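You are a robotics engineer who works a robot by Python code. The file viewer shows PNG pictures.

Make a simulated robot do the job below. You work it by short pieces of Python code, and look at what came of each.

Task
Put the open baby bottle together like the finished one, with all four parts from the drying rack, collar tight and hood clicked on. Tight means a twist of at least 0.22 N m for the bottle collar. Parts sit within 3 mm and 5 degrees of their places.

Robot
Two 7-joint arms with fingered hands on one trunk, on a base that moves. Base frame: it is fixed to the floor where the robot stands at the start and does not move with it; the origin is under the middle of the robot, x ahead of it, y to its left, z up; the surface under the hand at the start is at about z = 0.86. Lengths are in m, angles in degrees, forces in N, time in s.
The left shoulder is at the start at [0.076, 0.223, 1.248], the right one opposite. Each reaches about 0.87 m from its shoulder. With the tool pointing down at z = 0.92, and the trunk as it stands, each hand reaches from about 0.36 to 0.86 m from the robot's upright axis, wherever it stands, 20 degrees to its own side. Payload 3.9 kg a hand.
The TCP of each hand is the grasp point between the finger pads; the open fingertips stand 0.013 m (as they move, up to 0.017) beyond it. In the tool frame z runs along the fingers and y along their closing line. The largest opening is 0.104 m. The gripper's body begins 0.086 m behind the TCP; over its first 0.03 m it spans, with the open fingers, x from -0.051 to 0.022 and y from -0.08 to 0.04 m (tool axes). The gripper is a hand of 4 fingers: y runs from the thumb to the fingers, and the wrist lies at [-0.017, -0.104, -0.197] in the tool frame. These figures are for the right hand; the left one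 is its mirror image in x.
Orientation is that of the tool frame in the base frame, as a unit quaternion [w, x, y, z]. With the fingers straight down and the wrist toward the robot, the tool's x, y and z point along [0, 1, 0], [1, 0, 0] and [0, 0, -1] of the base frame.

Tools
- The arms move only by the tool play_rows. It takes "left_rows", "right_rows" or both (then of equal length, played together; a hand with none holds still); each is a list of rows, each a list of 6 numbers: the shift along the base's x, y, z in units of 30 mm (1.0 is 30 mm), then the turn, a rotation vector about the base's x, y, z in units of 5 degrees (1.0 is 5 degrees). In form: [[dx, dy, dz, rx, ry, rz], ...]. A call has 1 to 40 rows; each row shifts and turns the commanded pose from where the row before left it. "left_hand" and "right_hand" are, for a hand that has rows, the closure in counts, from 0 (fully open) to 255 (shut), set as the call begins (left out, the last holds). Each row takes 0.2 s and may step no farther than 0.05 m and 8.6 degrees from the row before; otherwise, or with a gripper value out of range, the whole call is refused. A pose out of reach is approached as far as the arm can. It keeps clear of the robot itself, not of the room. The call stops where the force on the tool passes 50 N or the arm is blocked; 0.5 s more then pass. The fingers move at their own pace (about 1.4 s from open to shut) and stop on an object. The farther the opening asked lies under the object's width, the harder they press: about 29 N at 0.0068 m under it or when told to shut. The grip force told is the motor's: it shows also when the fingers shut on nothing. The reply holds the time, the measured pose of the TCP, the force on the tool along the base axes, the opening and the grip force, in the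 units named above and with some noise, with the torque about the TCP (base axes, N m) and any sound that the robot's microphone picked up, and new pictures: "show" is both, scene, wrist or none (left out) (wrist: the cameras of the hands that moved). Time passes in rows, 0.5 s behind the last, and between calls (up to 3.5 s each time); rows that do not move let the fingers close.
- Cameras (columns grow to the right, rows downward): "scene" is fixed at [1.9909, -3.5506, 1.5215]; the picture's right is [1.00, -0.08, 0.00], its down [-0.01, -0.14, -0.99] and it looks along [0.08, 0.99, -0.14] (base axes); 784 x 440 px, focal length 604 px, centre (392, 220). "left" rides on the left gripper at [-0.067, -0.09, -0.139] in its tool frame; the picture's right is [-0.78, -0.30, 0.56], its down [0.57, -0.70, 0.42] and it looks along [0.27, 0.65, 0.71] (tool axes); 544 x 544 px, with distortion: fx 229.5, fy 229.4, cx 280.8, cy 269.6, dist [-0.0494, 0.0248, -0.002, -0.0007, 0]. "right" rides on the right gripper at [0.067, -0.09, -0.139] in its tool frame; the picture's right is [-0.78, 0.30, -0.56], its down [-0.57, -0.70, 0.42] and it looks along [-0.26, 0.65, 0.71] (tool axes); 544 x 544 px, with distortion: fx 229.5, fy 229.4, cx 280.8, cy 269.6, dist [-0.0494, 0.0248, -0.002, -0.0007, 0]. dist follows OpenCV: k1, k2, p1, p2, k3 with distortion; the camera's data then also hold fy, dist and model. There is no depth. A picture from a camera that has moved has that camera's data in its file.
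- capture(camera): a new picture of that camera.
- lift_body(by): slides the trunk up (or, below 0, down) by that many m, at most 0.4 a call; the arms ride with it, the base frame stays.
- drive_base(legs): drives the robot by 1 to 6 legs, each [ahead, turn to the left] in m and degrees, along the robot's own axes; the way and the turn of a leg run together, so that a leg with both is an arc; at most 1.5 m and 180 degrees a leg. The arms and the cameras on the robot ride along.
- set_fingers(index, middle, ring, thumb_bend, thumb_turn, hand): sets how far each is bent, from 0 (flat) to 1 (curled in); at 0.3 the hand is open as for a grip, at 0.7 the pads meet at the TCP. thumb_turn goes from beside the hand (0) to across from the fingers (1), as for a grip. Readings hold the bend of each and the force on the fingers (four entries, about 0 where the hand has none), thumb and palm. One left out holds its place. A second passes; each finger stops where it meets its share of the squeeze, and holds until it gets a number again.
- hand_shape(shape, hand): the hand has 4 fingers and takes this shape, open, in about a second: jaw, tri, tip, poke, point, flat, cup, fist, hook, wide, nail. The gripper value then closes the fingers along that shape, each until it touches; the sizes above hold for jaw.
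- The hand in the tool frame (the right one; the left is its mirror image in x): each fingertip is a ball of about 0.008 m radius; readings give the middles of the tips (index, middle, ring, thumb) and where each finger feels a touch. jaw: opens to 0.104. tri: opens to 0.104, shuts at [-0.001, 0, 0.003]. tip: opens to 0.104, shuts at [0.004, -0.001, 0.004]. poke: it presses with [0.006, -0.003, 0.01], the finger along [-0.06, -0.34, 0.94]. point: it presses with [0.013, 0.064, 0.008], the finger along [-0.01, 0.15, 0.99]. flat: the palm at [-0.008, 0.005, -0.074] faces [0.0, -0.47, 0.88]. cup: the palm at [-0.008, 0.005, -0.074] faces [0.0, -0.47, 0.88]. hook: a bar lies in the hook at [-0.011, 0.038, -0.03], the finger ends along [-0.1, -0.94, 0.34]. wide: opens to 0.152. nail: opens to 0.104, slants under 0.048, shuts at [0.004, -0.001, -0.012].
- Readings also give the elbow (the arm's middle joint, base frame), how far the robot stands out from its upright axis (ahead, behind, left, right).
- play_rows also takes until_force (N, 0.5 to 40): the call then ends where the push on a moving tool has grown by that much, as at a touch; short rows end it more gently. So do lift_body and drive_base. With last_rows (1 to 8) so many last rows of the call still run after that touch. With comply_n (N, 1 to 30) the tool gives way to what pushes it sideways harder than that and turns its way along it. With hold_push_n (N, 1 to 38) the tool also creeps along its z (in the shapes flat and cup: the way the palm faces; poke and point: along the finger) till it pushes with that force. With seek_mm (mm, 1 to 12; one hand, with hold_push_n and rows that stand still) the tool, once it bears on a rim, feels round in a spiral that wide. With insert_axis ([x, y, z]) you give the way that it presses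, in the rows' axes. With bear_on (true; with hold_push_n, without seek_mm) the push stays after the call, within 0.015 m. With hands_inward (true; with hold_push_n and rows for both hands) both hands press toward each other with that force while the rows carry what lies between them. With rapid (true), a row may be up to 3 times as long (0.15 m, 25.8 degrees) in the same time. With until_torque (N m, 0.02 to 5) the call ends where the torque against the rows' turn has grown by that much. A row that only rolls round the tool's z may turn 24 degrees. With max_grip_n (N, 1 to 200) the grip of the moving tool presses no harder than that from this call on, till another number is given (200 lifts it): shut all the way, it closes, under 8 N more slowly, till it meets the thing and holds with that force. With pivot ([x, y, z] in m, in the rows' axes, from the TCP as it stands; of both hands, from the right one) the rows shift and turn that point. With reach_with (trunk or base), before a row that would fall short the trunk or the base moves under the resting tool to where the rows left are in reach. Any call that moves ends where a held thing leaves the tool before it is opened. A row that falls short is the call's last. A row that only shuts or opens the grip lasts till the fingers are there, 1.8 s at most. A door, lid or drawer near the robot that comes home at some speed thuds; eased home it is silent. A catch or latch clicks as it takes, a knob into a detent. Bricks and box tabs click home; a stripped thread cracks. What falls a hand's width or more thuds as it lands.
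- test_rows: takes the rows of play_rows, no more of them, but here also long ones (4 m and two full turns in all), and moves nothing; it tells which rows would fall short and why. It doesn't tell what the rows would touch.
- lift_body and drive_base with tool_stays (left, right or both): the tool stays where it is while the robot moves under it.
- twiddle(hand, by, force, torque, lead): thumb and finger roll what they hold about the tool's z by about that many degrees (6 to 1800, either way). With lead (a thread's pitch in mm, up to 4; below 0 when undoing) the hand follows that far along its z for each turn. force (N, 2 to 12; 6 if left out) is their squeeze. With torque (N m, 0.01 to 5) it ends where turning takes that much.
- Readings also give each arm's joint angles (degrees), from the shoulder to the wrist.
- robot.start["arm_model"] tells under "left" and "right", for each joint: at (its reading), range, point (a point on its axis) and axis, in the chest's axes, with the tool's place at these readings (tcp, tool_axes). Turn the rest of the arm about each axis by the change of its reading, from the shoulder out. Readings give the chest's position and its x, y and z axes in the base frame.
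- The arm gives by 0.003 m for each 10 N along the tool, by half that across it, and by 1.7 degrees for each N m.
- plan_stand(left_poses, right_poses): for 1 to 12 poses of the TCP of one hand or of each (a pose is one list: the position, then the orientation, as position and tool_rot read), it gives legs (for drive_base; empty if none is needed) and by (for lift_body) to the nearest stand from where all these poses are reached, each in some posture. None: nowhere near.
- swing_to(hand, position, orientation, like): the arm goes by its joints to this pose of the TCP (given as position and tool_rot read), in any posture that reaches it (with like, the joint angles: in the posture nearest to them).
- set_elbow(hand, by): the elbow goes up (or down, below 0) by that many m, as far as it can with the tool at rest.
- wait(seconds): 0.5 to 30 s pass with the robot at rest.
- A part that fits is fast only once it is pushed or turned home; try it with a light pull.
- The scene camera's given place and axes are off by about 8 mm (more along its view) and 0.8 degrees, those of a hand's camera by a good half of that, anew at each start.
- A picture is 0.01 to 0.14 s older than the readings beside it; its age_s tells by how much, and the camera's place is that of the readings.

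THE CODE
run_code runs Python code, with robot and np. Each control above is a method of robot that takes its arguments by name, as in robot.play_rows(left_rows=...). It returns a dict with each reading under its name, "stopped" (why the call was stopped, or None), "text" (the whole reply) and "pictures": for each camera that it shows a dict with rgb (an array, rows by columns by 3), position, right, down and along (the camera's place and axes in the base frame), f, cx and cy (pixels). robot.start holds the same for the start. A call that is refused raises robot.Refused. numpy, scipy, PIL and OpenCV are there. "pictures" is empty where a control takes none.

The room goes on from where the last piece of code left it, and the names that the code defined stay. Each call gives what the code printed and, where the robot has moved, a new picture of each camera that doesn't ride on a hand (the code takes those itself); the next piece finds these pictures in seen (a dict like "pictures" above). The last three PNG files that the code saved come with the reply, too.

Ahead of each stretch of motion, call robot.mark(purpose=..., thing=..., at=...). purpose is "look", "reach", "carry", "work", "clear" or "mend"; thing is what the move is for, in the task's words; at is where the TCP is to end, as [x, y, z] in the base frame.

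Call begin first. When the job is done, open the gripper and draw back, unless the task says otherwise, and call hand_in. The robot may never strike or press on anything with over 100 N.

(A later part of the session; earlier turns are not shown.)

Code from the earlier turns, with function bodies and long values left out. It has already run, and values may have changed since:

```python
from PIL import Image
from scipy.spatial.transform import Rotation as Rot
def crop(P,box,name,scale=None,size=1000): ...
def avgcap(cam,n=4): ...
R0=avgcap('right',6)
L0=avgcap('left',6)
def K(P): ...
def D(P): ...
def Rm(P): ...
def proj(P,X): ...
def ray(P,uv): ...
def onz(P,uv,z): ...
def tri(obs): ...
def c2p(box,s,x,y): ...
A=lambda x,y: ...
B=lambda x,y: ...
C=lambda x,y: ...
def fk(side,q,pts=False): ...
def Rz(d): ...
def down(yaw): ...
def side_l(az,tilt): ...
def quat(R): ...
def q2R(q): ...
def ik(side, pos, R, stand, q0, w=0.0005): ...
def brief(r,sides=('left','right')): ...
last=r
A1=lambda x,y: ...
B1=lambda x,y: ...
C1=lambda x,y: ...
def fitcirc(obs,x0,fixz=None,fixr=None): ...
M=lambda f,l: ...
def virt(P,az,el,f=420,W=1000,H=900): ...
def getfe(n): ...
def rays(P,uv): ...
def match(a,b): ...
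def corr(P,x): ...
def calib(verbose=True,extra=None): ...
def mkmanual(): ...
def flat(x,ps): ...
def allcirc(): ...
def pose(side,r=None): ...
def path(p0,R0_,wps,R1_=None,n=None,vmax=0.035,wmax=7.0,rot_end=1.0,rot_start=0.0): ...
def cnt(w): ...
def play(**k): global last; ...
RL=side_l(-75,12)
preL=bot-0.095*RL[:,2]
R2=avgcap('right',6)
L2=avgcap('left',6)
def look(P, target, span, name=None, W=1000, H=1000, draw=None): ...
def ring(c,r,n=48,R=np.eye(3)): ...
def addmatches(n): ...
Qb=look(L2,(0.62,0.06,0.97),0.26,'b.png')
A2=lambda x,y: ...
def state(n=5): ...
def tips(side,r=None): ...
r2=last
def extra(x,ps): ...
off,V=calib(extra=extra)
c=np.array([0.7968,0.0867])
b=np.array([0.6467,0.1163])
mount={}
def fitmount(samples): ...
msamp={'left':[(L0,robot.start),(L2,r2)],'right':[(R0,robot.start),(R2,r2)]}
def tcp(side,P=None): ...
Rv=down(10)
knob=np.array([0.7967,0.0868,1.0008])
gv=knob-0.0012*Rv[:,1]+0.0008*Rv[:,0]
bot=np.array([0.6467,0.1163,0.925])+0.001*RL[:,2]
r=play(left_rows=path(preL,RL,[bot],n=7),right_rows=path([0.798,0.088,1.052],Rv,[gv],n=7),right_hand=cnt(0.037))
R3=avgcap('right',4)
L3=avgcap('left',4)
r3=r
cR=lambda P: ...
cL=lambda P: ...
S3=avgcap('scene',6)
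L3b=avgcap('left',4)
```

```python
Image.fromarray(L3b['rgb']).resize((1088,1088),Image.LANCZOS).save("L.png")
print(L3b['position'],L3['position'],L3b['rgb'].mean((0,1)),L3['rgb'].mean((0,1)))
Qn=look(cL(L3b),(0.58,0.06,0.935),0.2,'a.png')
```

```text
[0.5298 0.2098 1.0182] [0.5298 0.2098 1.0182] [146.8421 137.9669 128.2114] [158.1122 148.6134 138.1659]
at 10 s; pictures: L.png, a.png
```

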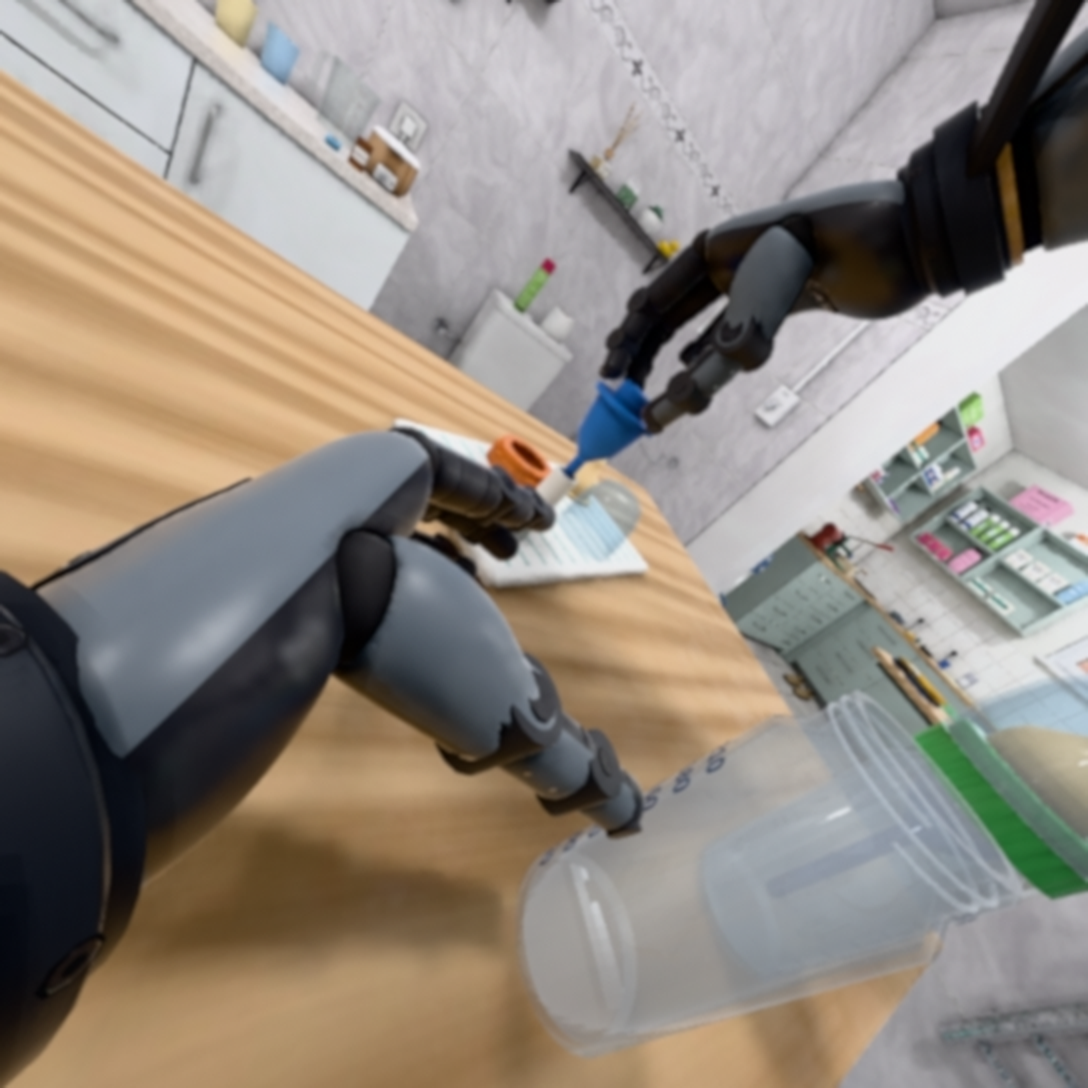

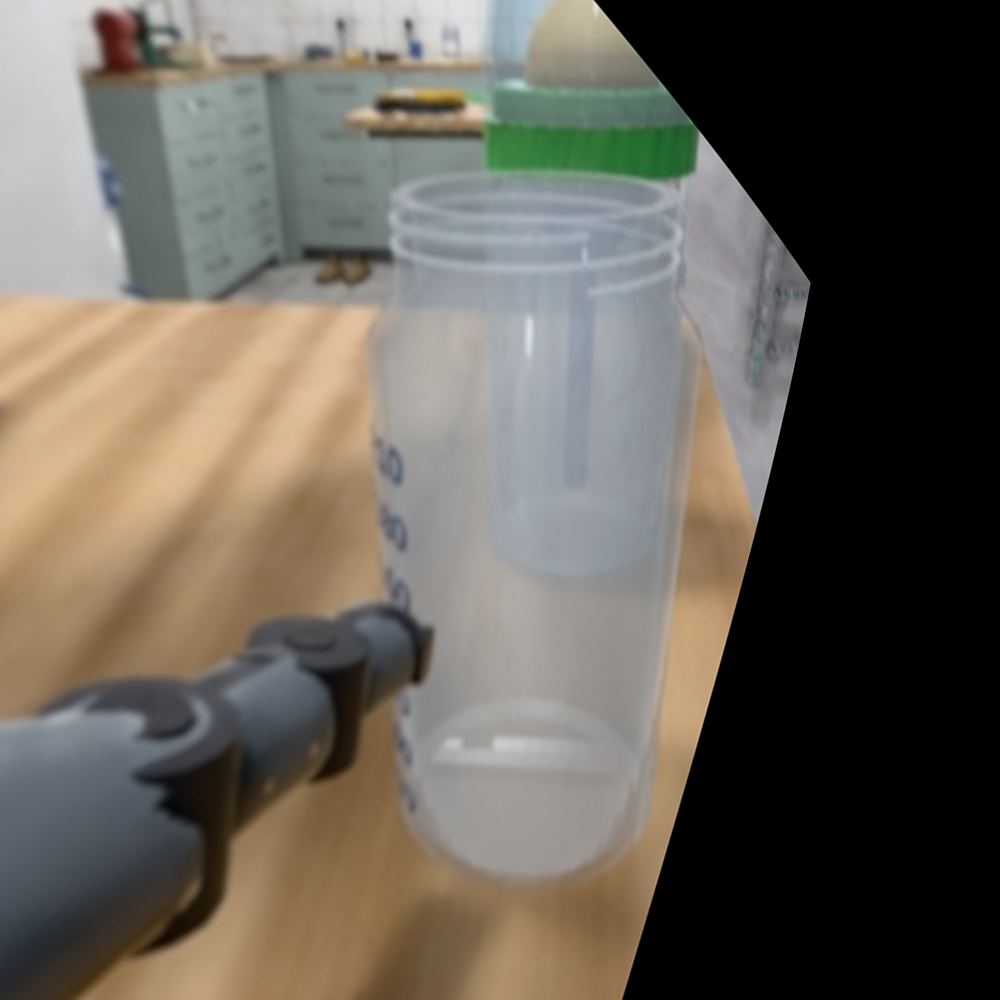

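```python
def tang(Q,uvl,uvr,r):
    # centre of an upright cylinder of radius r from its two silhouette points
    a=ray(Q,uvl)[:2]; b=ray(Q,uvr)[:2]; a/=np.linalg.norm(a); b/=np.linalg.norm(b)
    h=np.arccos(a@b)/2; m=(a+b)/np.linalg.norm(a+b); return Q['position'][:2]+m*r/np.sin(h)
Q2=look(V['L2'],(0.647,0.116,0.93),0.16)
print('check on L2',tang(Q2,(322,480),(687,480),0.029),tang(Q2,(333,720),(673,720),0.029))
print('now',tang(Qn,(371,380),(699,380),0.029),tang(Qn,(399,780),(655,780),0.029),tang(Qn,(390,215),(684,215),0.0242))
print(fitcirc([(Qn,[(392,196),(430,178),(530,171),(630,177),(679,196),(630,217),(530,222),(440,216)])],[0.57,0.06,0.994,0.024],fixr=0.0235))
print(fitcirc([(Qn,[(402,815),(440,865),(530,889),(610,866),(650,815)])],[0.57,0.06,0.864,0.029],fixz=0.866))
stand=(0.1685,0.0154,10.5,1.2854)
np.set_printoptions(precision=3,suppress=True,linewidth=170)
for bxy in [(0.571,0.062),(0.609,0.09)]:
    q=np.array(last['right_joint angles'])
    for yaw in [60,40,20,0,-20,-40]:
        q,e,er,P=ik('right',(*bxy,0.99),down(yaw),stand,q)
        print(bxy,yaw,q.round(),round(e,4),round(er,1),'elbow',P[3],'wrist',P[5])
    for az in [-75,-85,-95]:
        q,e,er,P=ik('left',(*bxy,0.925),side_l(az,12),stand,np.array(last['left_joint angles']))
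        print('L',az,q.round(),round(e,4),round(er,1),'elbow',P[3],'wrist',P[5])
np.set_printoptions(precision=4,suppress=True,linewidth=170)
```

```text
check on L2 [0.6474 0.1143] [0.6468 0.1154]
now [0.5726 0.0631] [0.5723 0.0642] [0.5732 0.0614]
(array([0.573 , 0.0631, 0.9948, 0.0235]), 0.28)
(array([0.5723, 0.0656, 0.866 , 0.029 ]), 0.15)
(0.571, 0.062) 60 [  45.   63.  -56.  126. -122.   55. -157.] 0.0 0.0 elbow [ 0.497 -0.377  1.213] wrist [ 0.533 -0.037  1.187]
(0.571, 0.062) 40 [  43.   58.  -53.  131. -138.   70. -131.] 0.0 0.0 elbow [ 0.5   -0.362  1.19 ] wrist [ 0.502 -0.018  1.187]
(0.571, 0.062) 20 [  43.   50.  -53.  132. -148.   88. -112.] 0.0 0.0 elbow [ 0.509 -0.332  1.164] wrist [0.479 0.01  1.187]
(0.571, 0.062) 0 [  43.   41.  -54.  130. -156.  106.  -96.] 0.0 0.0 elbow [ 0.516 -0.294  1.14 ] wrist [0.467 0.045 1.187]
(0.571, 0.062) -20 [  61.   38.  -68.  122. -143.  113.  -66.] 0.0 0.0 elbow [ 0.561 -0.249  1.199] wrist [0.467 0.082 1.187]
(0.571, 0.062) -40 [  76.   34.  -79.  112. -125.  113.  -40.] 0.0 0.0 elbow [ 0.583 -0.204  1.254] wrist [0.48  0.116 1.187]
L -75 [-25.  17. -30. 121.  64. -24.  20.] 0.0 0.0 elbow [0.081 0.29  1.021] wrist [0.419 0.224 0.949]
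L -85 [-17.  23. -28. 119.  78. -30.  15.] 0.0 0.0 elbow [0.115 0.333 1.02 ] wrist [0.45  0.248 0.949]
L -95 [-11.  23. -25. 114.  88. -42.   9.] 0.0 0.0 elbow [0.146 0.343 1.016] wrist [0.484 0.266 0.949]
(0.609, 0.09) 60 [  47.   56.  -55.  116. -121.   57. -162.] 0.0 0.0 elbow [ 0.515 -0.347  1.196] wrist [ 0.571 -0.009  1.187]
(0.609, 0.09) 40 [  46.   51.  -53.  121. -137.   70. -136.] 0.0 0.0 elbow [ 0.516 -0.333  1.178] wrist [0.54  0.01  1.187]
(0.609, 0.09) 20 [  46.   45.  -53.  123. -148.   87. -116.] 0.0 0.0 elbow [ 0.522 -0.305  1.159] wrist [0.517 0.039 1.187]
(0.609, 0.09) 0 [  47.   37.  -53.  120. -155.  103. -100.] 0.0 0.0 elbow [ 0.527 -0.269  1.142] wrist [0.505 0.073 1.187]
(0.609, 0.09) -20 [  57.   33.  -61.  113. -150.  113.  -76.] 0.0 0.0 elbow [ 0.554 -0.231  1.172] wrist [0.505 0.11  1.187]
(0.609, 0.09) -40 [  73.   30.  -75.  103. -129.  113.  -49.] 0.0 0.0 elbow [ 0.581 -0.189  1.239] wrist [0.518 0.144 1.187]
L -75 [-18.  18. -26. 117.  68. -25.  22.] 0.0 0.0 elbow [0.115 0.309 1.013] wrist [0.457 0.252 0.949]
L -85 [-11.  22. -24. 113.  83. -34.  14.] 0.0 0.0 elbow [0.147 0.338 1.014] wrist [0.488 0.276 0.949]
L -95 [ -5.  22. -21. 107.  91. -46.   8.] 0.0 0.0 elbow [0.178 0.345 1.012] wrist [0.522 0.294 0.949]
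at 10 s; pictures: none, as the robot has not moved
```

```python
b_new=np.array([0.5727,0.0632])
pL=np.array([0.648,0.1148,0.9245]); yL=RL[:,1]; zh=np.array([RL[0,2],RL[1,2],0]); zh/=np.linalg.norm(zh)
goal=np.array([*b_new,0.925])+0.0015*zh
w=[pL-0.005*yL-0.021*zh,pL-0.04*yL-0.028*zh,pL-0.077*yL-0.012*zh,goal]
rows=path(pL,RL,w,n=11)
print(robot.test_rows(left_rows=rows)['text'])
robot.mark(purpose="mend",thing="the open bottle, which has shifted; the right hand grips the vent",at=goal.round(4).tolist())
r=play(left_rows=rows,right_rows=[[0]*6]*11,right_hand=255,max_grip_n=7)
print(goal,r['right_fingertips'])
R4=avgcap('right',4); L4=avgcap('left',4); r4=r
Q=look(cL(L4),(0.797,0.087,0.98),0.14,'a.png')
Q=look(cR(R4),(0.797,0.087,0.99),0.12,'b.png',draw=[(ring([*c,0.999],0.0122),'red')])
Q=look(cL(L4),(*b_new,0.94),0.2,'c.png',draw=[(ring([*b_new,0.9945],0.0238),'red'),(ring([*b_new,0.96],0.029),'red')])
```

```text
every row is in reach
left fingertips at the last pose, as now bent (base frame): [[0.631, 0.071, 0.937], [0.631, 0.075, 0.914], [0.629, 0.084, 0.891], [0.515, 0.045, 0.925]]
t 12.7 stopped None
left pos [0.5737, 0.0614, 0.9266] y [ 0.965  0.261 -0.001] z [ 0.255 -0.944 -0.207] F [-1.0, 0.1, -0.3] T [0.0, 0.0, 0.01] open 0.1037 grip 0.0 ff [0.1, 0.1, 0.1, 0.0, 0.0, 0.0]
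   q [-24.4, 16.3, -30.0, 121.2, 63.1, -24.1, 21.0] elbow [0.0842, 0.2911, 1.0204]
right pos [0.7946, 0.0876, 1.0008] y [ 0.985  0.175 -0.004] z [-0.004  0.001 -1.   ] F [0.1, -1.2, 0.5] T [-0.01, 0.0, 0.03] open 0.0177 grip 6.9 ff [2.1, 3.2, 0.0, 0.0, 5.3, 0.0]
   q [57.8, 39.7, -51.3, 87.5, -140.8, 74.5, -125.9] elbow [0.5584, -0.2625, 1.1985]
  | left joints allow a turn about the tool's z of: [0.0, -30.0]
  | right joints allow a turn about the tool's z of: [110.0, -30.0]
  | robot x, y, heading: [0.1685, 0.0174, 10.5]
  | chest position: [0.1686, 0.0152, 1.2854]
[0.5731 0.0618 0.925 ] [[0.0078, 0.0152, 0.0035], [-0.0115, 0.0167, 0.0042], [-0.0306, -0.0049, -0.0644], [-0.0003, -0.0181, 0.0033]]
at 13 s; pictures: scene, a.png, b.png, c.png
```

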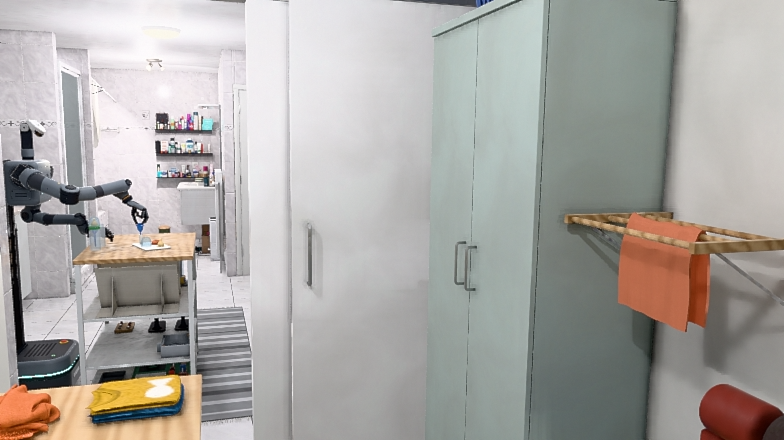

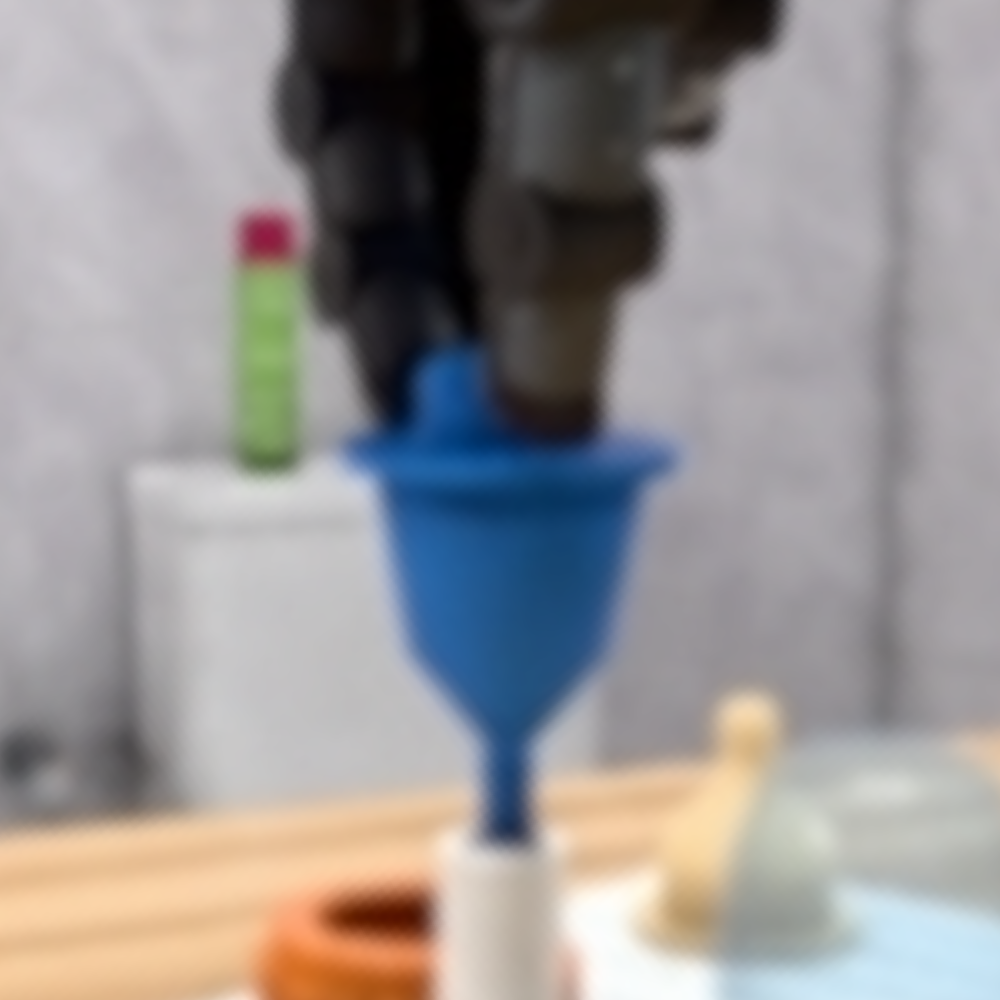

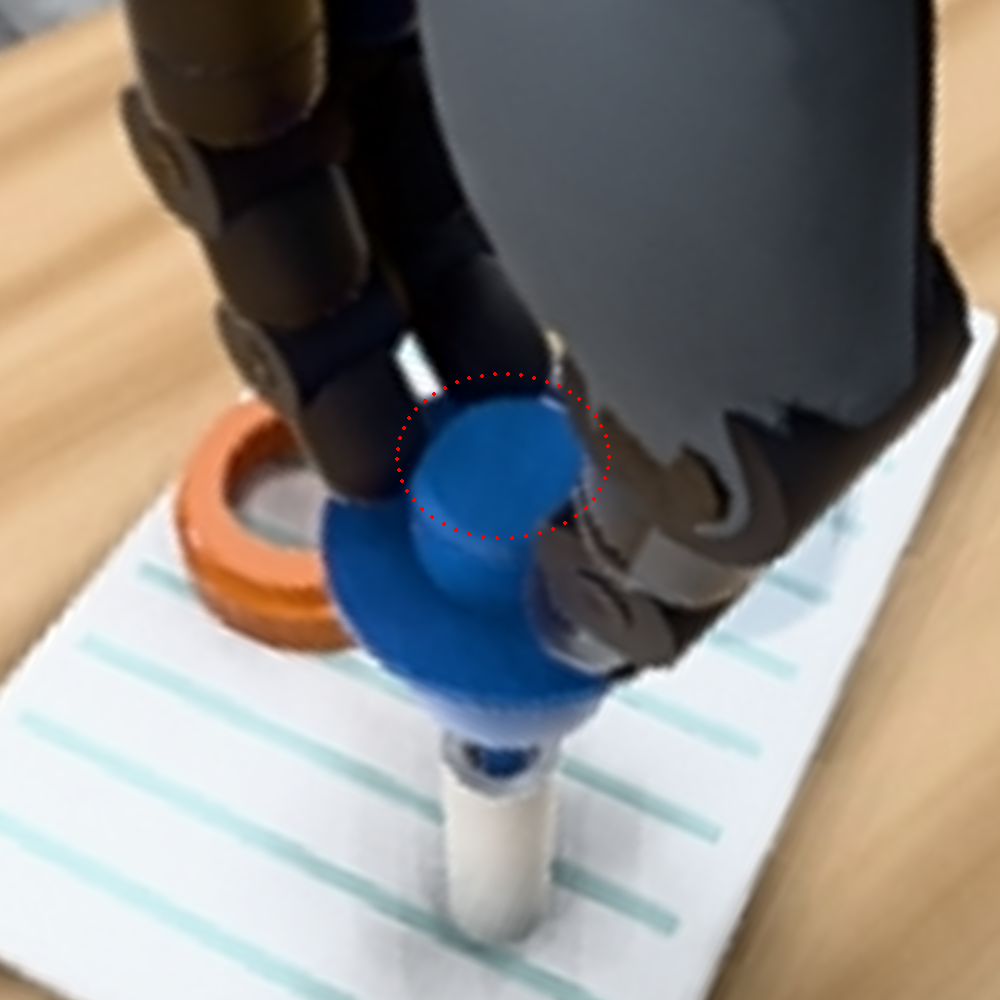

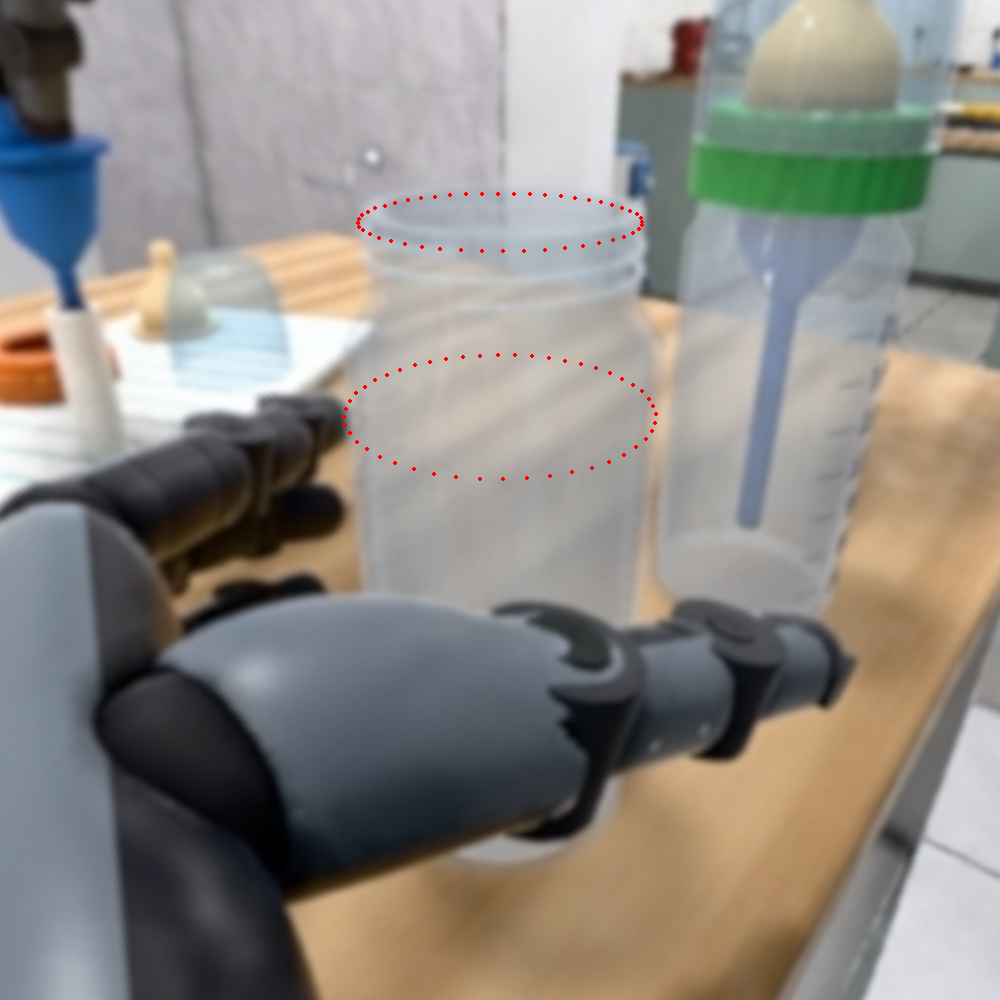

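```python
robot.mark(purpose="reach",thing="the open bottle",at=goal.round(4).tolist())
r=play(left_rows=[[0]*6],left_hand=255,max_grip_n=25)
print(r['left_fingertips'], r['right_grasp_force'], r['right_opening'])
L5=avgcap('left',4); r5=r
Q=look(cL(L5),(*b_new,0.94),0.2,'c.png',draw=[(ring([*b_new,0.9945],0.0238),'red'),(ring([*b_new,0.96],0.029),'red'),(ring([*b_new,0.866],0.029),'red')])
```

```text
t 15.6 stopped None
left pos [0.5736, 0.0615, 0.927] y [ 0.965  0.261 -0.001] z [ 0.255 -0.944 -0.207] F [-0.9, -0.7, 0.7] T [0.03, -0.05, -0.03] open 0.0455 grip 24.9 ff [14.3, 7.5, 3.3, 0.0, 25.4, 0.0]
   q [-24.4, 16.3, -30.0, 121.3, 63.1, -24.1, 21.0] elbow [0.0842, 0.2911, 1.0204]
  | left joints allow a turn about the tool's z of: [0.0, -30.0]
  | robot x, y, heading: [0.1685, 0.0174, 10.5]
  | chest position: [0.1685, 0.0153, 1.2854]
[[-0.0089, 0.0281, 0.0035], [0.0115, 0.0279, 0.0043], [0.032, 0.029, -0.0008], [-0.0003, -0.0384, 0.0024]] 6.8 0.0176
at 16 s; pictures: scene, c.png
```

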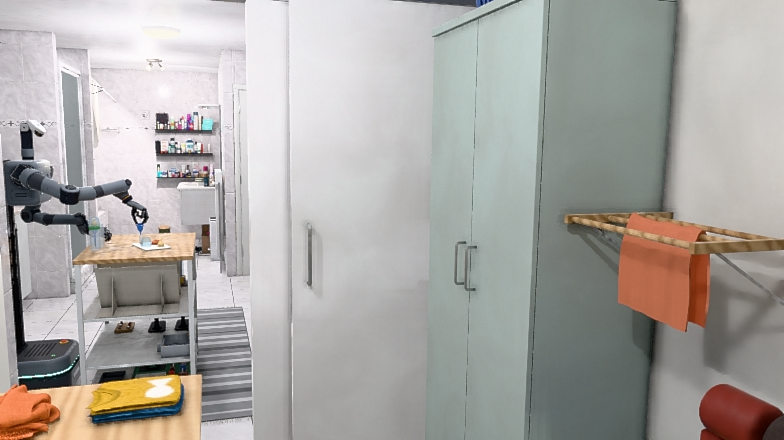

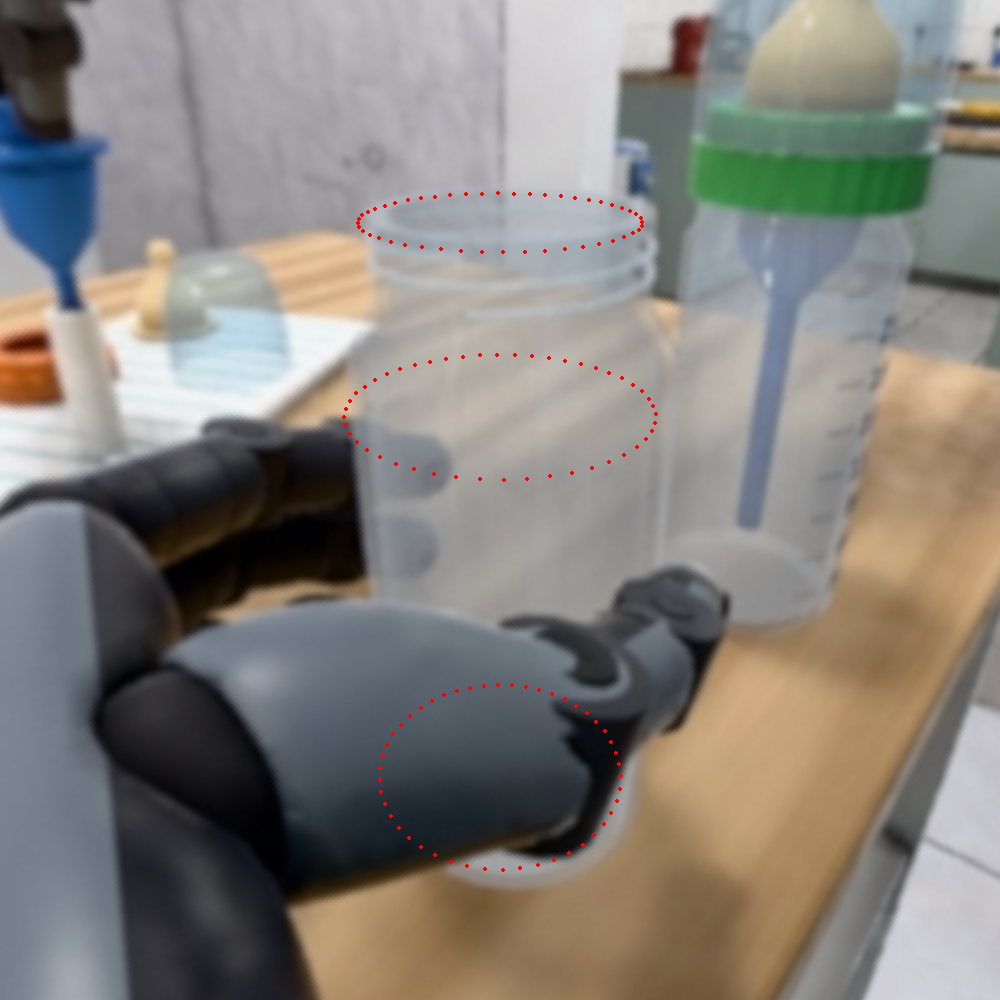

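```python
dL=np.array([0.040,0.0295,0])
p0=np.zeros(3); I3=np.eye(3)
rowsL=path(p0,I3,[0.12*dL+[0,0,0.004],0.88*dL+[0,0,0.004],dL+[0,0,-0.0004]],n=8)
rowsR=path(p0,I3,[[0,0,0.085]],n=8)
robot.mark(purpose="carry",thing="the vent out of its peg; the open bottle clear of the finished one",at=(gv+[0,0,0.085]).round(4).tolist())
r=play(left_rows=rowsL,right_rows=rowsR)
print(r['left_fingertips'],r['right_fingertips'])
R6=avgcap('right',4); L6=avgcap('left',4); r6=r
b1=np.array([0.609,0.090])
Qv=look(cL(L6),(0.797,0.087,1.02),0.18,'a.png',draw=[(np.array([[0.7955,0.0868,z] for z in np.arange(0.95,1.09,0.005)]),'red')])
Qr=look(cR(R6),(0.797,0.087,1.04),0.16,'b.png',draw=[(np.array([[0.7955,0.0868,z] for z in np.arange(0.95,1.09,0.005)]),'red')])
Qc=look(cL(L6),(*b1,0.94),0.2,'c.png',draw=[(ring([*b1,0.9945],0.0238),'red'),(ring([*b1,0.96],0.029),'red'),(ring([*b1,0.866],0.029),'red')])
```

```text
t 17.6 stopped None
left pos [0.6134, 0.0911, 0.9273] y [ 0.965  0.261 -0.001] z [ 0.255 -0.944 -0.207] F [0.4, 0.3, 1.7] T [0.03, -0.03, 0.02] open 0.0453 grip 25.3 ff [14.7, 7.4, 3.6, 0.1, 25.7, 0.0]
   q [-17.0, 17.8, -25.8, 116.6, 68.3, -25.7, 22.1] elbow [0.1178, 0.306, 1.0117]
right pos [0.7945, 0.087, 1.086] y [ 0.985  0.175 -0.003] z [-0.003 -0.    -1.   ] F [-0.7, 0.2, 0.0] T [0.01, 0.03, -0.02] open 0.0176 grip 7.2 ff [2.6, 3.8, 0.0, 0.0, 5.9, 0.0]
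   q [63.9, 41.9, -46.8, 89.8, -134.8, 82.4, -128.4] elbow [0.5644, -0.2645, 1.2286]
  | left joints allow a turn about the tool's z of: [0.0, -80.0]
  | right joints allow a turn about the tool's z of: [110.0, -30.0]
  | robot x, y, heading: [0.1685, 0.0174, 10.5]
  | chest position: [0.1682, 0.0152, 1.285]
[[-0.0093, 0.0269, 0.0036], [0.0115, 0.0279, 0.0043], [0.032, 0.029, -0.0008], [-0.0003, -0.0384, 0.0024]] [[0.0078, 0.0152, 0.0035], [-0.0115, 0.0167, 0.0042], [-0.0301, -0.0044, -0.0636], [-0.0003, -0.0181, 0.0033]]
at 18 s; pictures: scene, a.png, b.png, c.png
```

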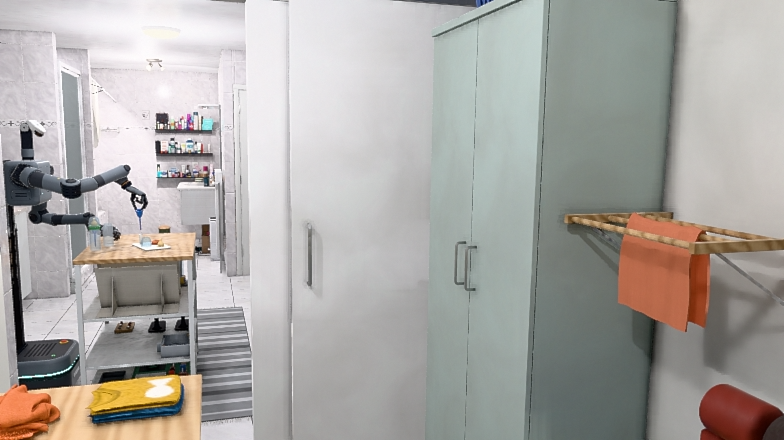

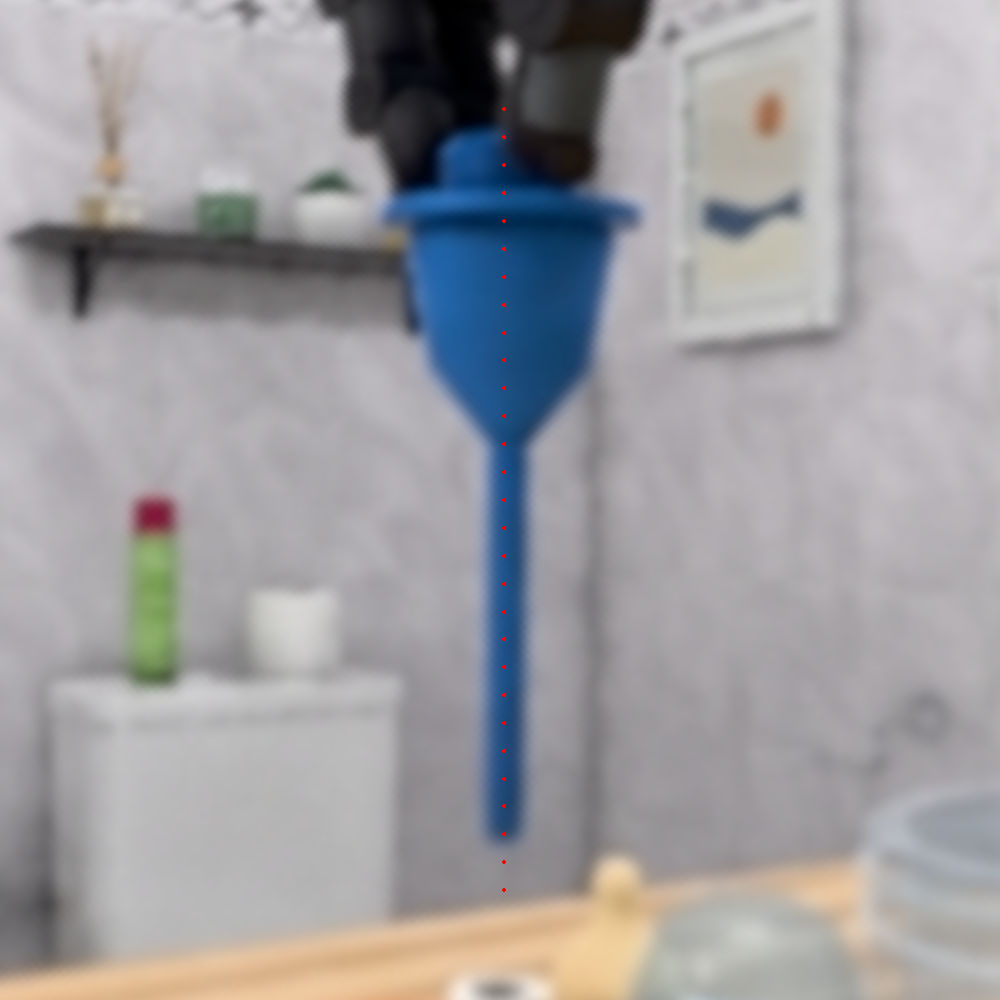

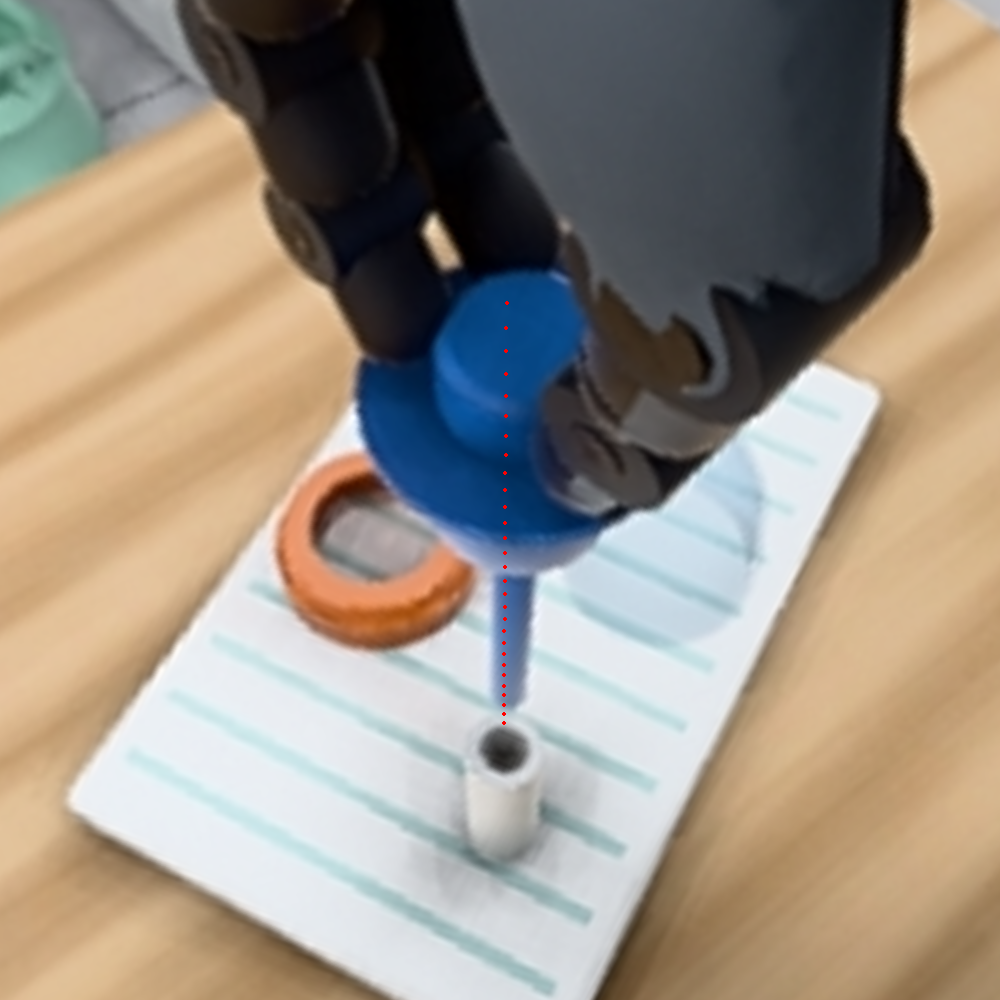

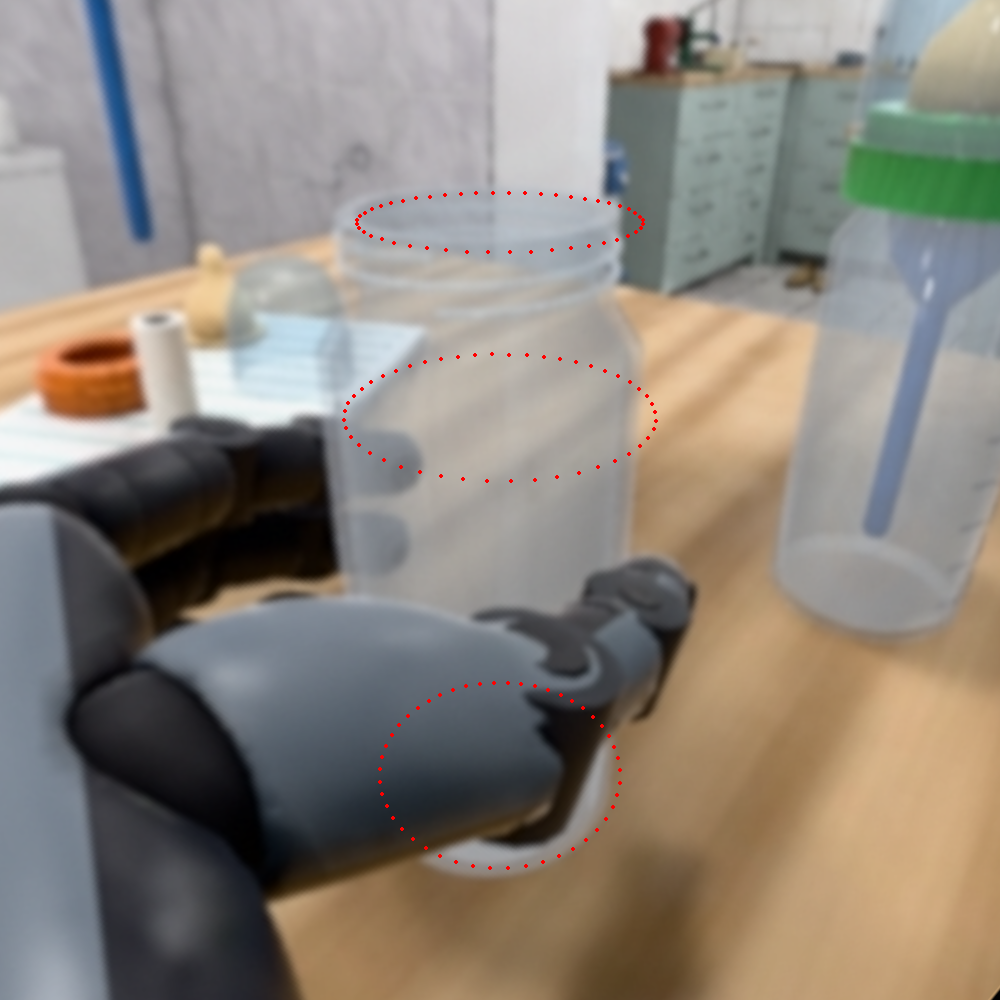

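```python
print(fitcirc([(Qc,[(334,222),(370,199),(470,190),(570,196),(620,220),(570,248),(470,256),(380,246)])],[0.61,0.09,0.994,0.024],fixr=0.0235))
print(tang(Qc,(319,380),(641,380),0.029),tang(Qc,(334,540),(631,540),0.029),tang(Qc,(336,250),(624,250),0.0242))
print(fitcirc([(Qc,[(420,855),(455,874),(490,879),(545,868),(590,830),(614,770)])],[0.61,0.09,0.864,0.029],fixz=0.866,fixr=0.029))
cmdR=(gv+[0,0,0.085],Rv)
tgt=np.array([0.610,0.0935,1.138]); Rb=down(20)
rowsR=path(cmdR[0],cmdR[1],[[0.765,0.088,1.122],[0.68,0.091,1.144],tgt],Rb,n=11)
t=robot.test_rows(right_rows=rowsR); print(t['text'])
robot.mark(purpose="carry",thing="the vent to the open bottle",at=tgt.tolist())
r=play(right_rows=rowsR); cmdR=(tgt,Rb)
R7=avgcap('right',4); L7=avgcap('left',4); r7=r
b1=np.array([0.610,0.093]); ax=np.array([[*b1,z] for z in np.arange(0.87,1.13,0.005)])
Qr=look(cR(R7),(*b1,1.03),0.16,'b.png',draw=[(ax,'red'),(ring([*b1,0.9945],0.0238),'red')])
Qc=look(cL(L7),(*b1,1.04),0.22,'c.png',draw=[(ax,'red'),(ring([*b1,0.9945],0.0238),'red')])
```

```text
(array([0.6032, 0.0996, 0.9968, 0.0235]), 0.94)
[0.6107 0.0932] [0.6079 0.0953] [0.6108 0.0928]
(array([0.6087, 0.0928, 0.866 , 0.029 ]), 0.62)
every row is in reach
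right fingertips at the last pose, as now bent (base frame): [[0.621, 0.106, 1.134], [0.628, 0.089, 1.134], [0.616, 0.064, 1.202], [0.593, 0.087, 1.135]]
t 20.3 stopped None
right pos [0.6086, 0.0939, 1.1383] y [ 0.94   0.341 -0.002] z [-0.004  0.005 -1.   ] F [-0.6, 0.4, -0.3] T [-0.03, -0.03, 0.0] open 0.0176 grip 6.6 ff [2.3, 4.4, 0.0, 0.0, 6.2, 0.0]
   q [63.1, 46.2, -42.6, 123.2, -127.5, 99.0, -115.7] elbow [0.5611, -0.2834, 1.2383]
  | right joints allow a turn about the tool's z of: [320.0, -40.0]
  | robot x, y, heading: [0.1685, 0.0174, 10.5]
  | chest position: [0.1684, 0.015, 1.2861]
at 20 s; pictures: scene, b.png, c.png
```

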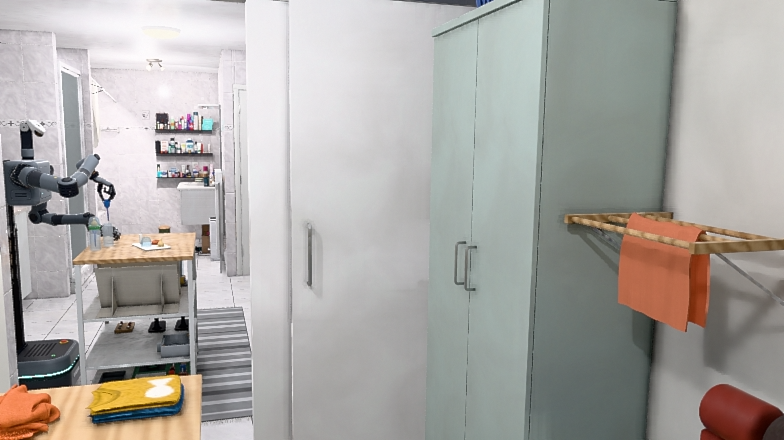

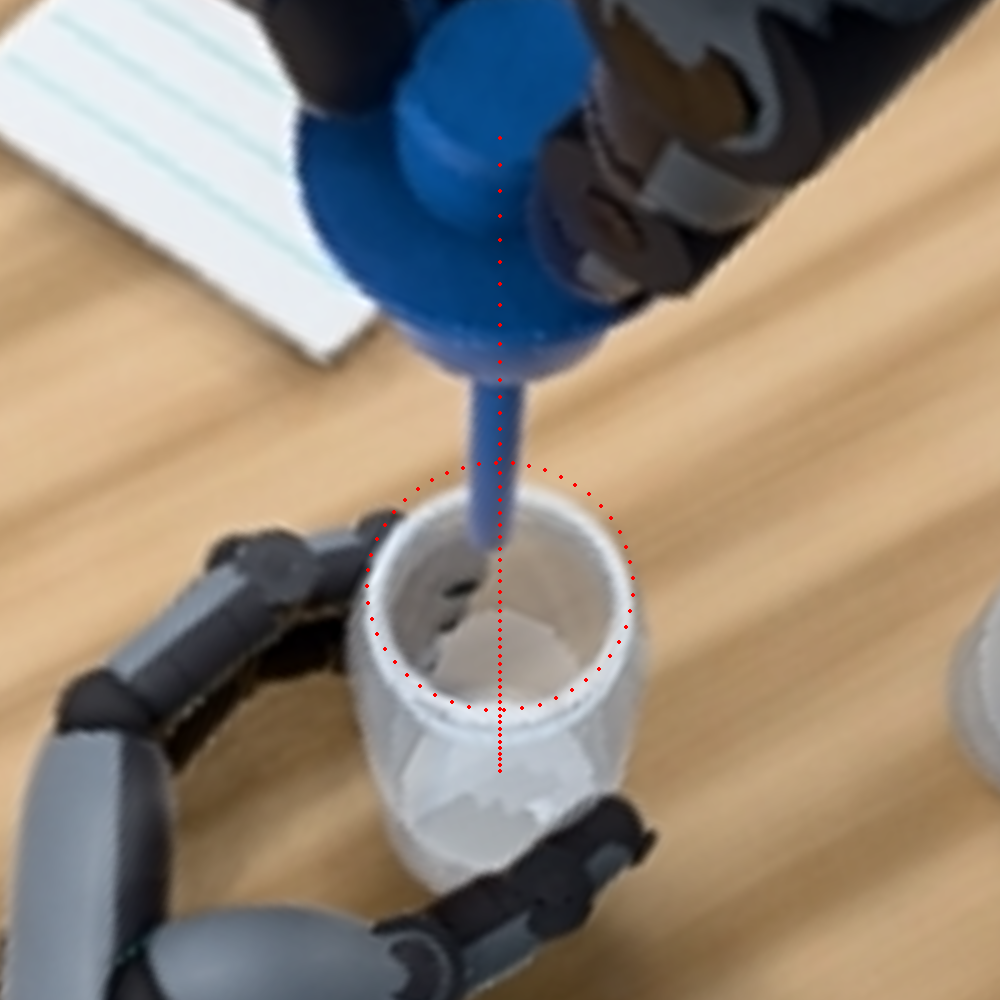

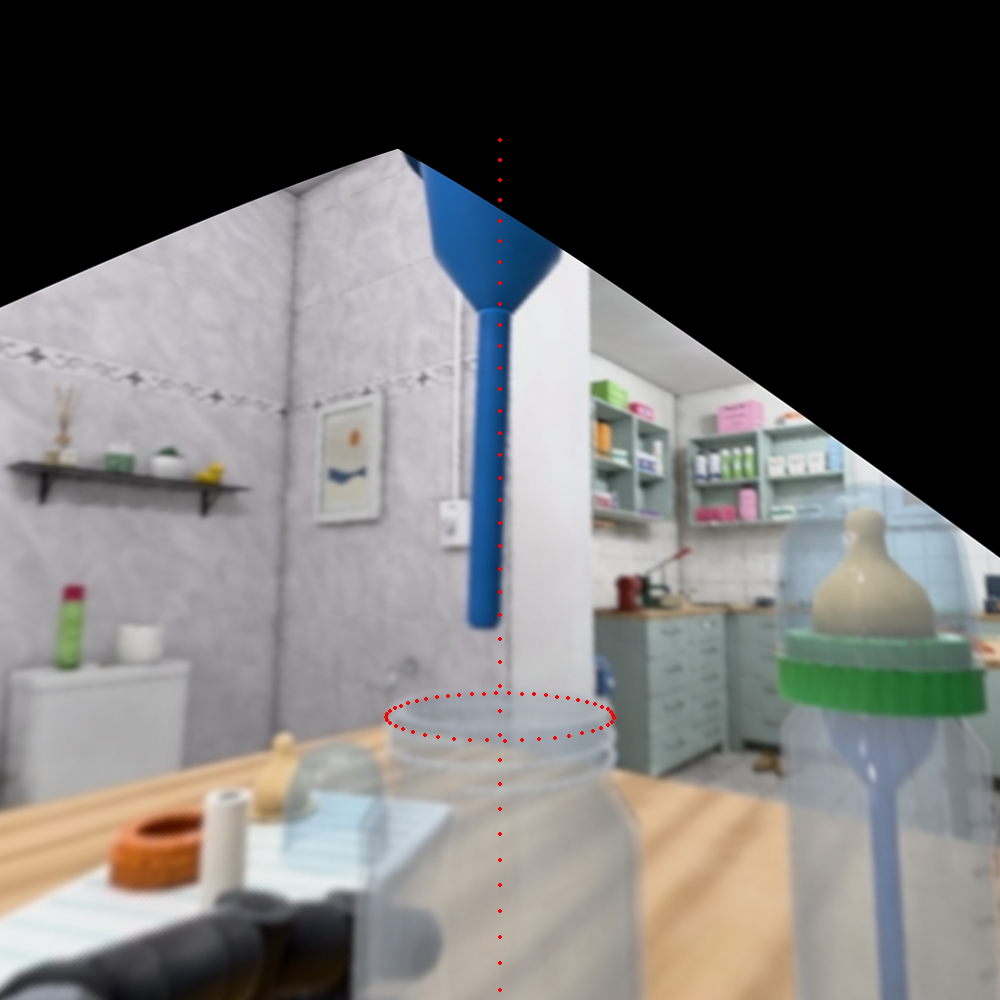

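```python
rimR=[(369,605),(385,545),(440,495),(530,487),(590,520),(630,590),(622,665),(570,715),(500,727),(430,710),(385,665)]
rimL=[(387,716),(420,697),(500,690),(580,697),(613,716),(580,738),(500,744),(420,737)]
print('R only',fitcirc([(Qr,rimR)],[0.61,0.09,0.994,0.024],fixz=0.9945))
print('both',fitcirc([(Qr,rimR),(Qc,rimL)],[0.61,0.09,0.994,0.024]))
print('tip',tri([(Qr,(491,530)),(Qc,(483,627))]))
print('tcp',tcp('right',R7)[0])
fl=[(298,130),(299,190),(325,255),(380,305),(450,332),(520,337),(580,325)]
print('flange',fitcirc([(Qr,fl)],[0.61,0.09,1.125,0.023],fixz=1.125))
kn=[(396,100),(410,50),(450,10),(410,140),(450,165),(500,172),(590,55)]
print('knob',fitcirc([(Qr,kn)],[0.61,0.09,1.137,0.012],fixz=1.137))
print('tube top',tang(Qc,(480,320),(510,320),0.0033),tang(Qc,(467,620),(498,620),0.0033))
```

```text
R only (array([0.6062, 0.094 , 0.9945, 0.0235]), 0.4)
both (array([0.6062, 0.0948, 0.9956, 0.0241]), 1.41)
tip (array([0.6133, 0.0942, 1.0122]), [np.float64(0.0006608373228785094), np.float64(0.0006608373228783334)])
tcp [0.6087 0.0936 1.1393]
flange (array([0.6075, 0.0934, 1.125 , 0.0226]), 0.1)
knob (array([0.6076, 0.0941, 1.137 , 0.0106]), 0.31)
tube top [0.6072 0.0967] [0.6111 0.0969]
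at 20 s; pictures: none, as the robot has not moved
```

```python
Rb2=Rot.from_rotvec(np.radians([-0.3,2.2,0])).as_matrix()@Rb
t1=cmdR[0]+np.array([-0.0006,0.0006,-0.119])
robot.mark(purpose="carry",thing="the vent into the open bottle",at=[0.608,0.094,1.010])
r=play(right_rows=path(cmdR[0],cmdR[1],[t1],Rb2,n=8,rot_end=0.6))
r=play(right_rows=[[0,0,-0.08,0,0,0]]*7,until_force=2.0)
R8=avgcap('right',4); L8=avgcap('left',4); r8=r
print(tcp('right',R8)[0], r['right_fingertips'])
b1=np.array([0.6075,0.094]); ax=np.array([[*b1,z] for z in np.arange(0.87,1.03,0.005)])
Qr=look(cR(R8),(*b1,0.99),0.12,'b.png',draw=[(ax,'red'),(ring([*b1,0.9945],0.0238),'red')])
Qc=look(cL(L8),(*b1,0.98),0.12,'c.png',draw=[(ax,'red')])
```

```text
t 22.4 stopped None
right pos [0.6087, 0.0943, 1.0179] y [ 0.938  0.344 -0.035] z [-0.037 -0.001 -0.999] F [1.0, 0.4, 0.5] T [0.0, 0.03, 0.0] open 0.018 grip 6.5 ff [2.8, 3.6, 0.1, 0.1, 5.6, 0.1]
   q [52.6, 46.1, -53.4, 121.9, -140.0, 87.7, -114.1] elbow [0.5382, -0.3027, 1.1909]
  | right joints allow a turn about the tool's z of: [300.0, -40.0]
  | robot x, y, heading: [0.1685, 0.0174, 10.5]
  | chest position: [0.1685, 0.0153, 1.2833]
t 23.9 stopped stopped in row 5 (right hand): the force on the tool changed by as much as was asked; the commanded pose now lies on the row's line, as far along as the tool got
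right pos [0.6089, 0.0945, 1.0117] y [ 0.939  0.343 -0.034] z [-0.036 -0.002 -0.999] F [-0.3, 0.5, -0.2] T [-0.04, 0.02, -0.01] open 0.0183 grip 6.7 ff [2.8, 3.8, 0.0, 0.1, 6.1, 0.0]
   q [52.2, 46.0, -54.1, 121.8, -140.7, 87.1, -113.8] elbow [0.5413, -0.2996, 1.1815]
  | right joints allow a turn about the tool's z of: [300.0, -40.0]
  | robot x, y, heading: [0.1685, 0.0174, 10.5]
  | chest position: [0.1683, 0.0152, 1.2833]
  | stopped in row 5 (right hand): the force on the tool changed by as much as was asked; the commanded pose now lies on the row's line, as far along as the tool got
[0.6095 0.0944 1.0111] [[0.0078, 0.0152, 0.0035], [-0.0106, 0.0165, 0.0023], [-0.0301, -0.0044, -0.0636], [-0.0002, -0.0188, 0.003]]
at 24 s; pictures: scene, b.png, c.png
```

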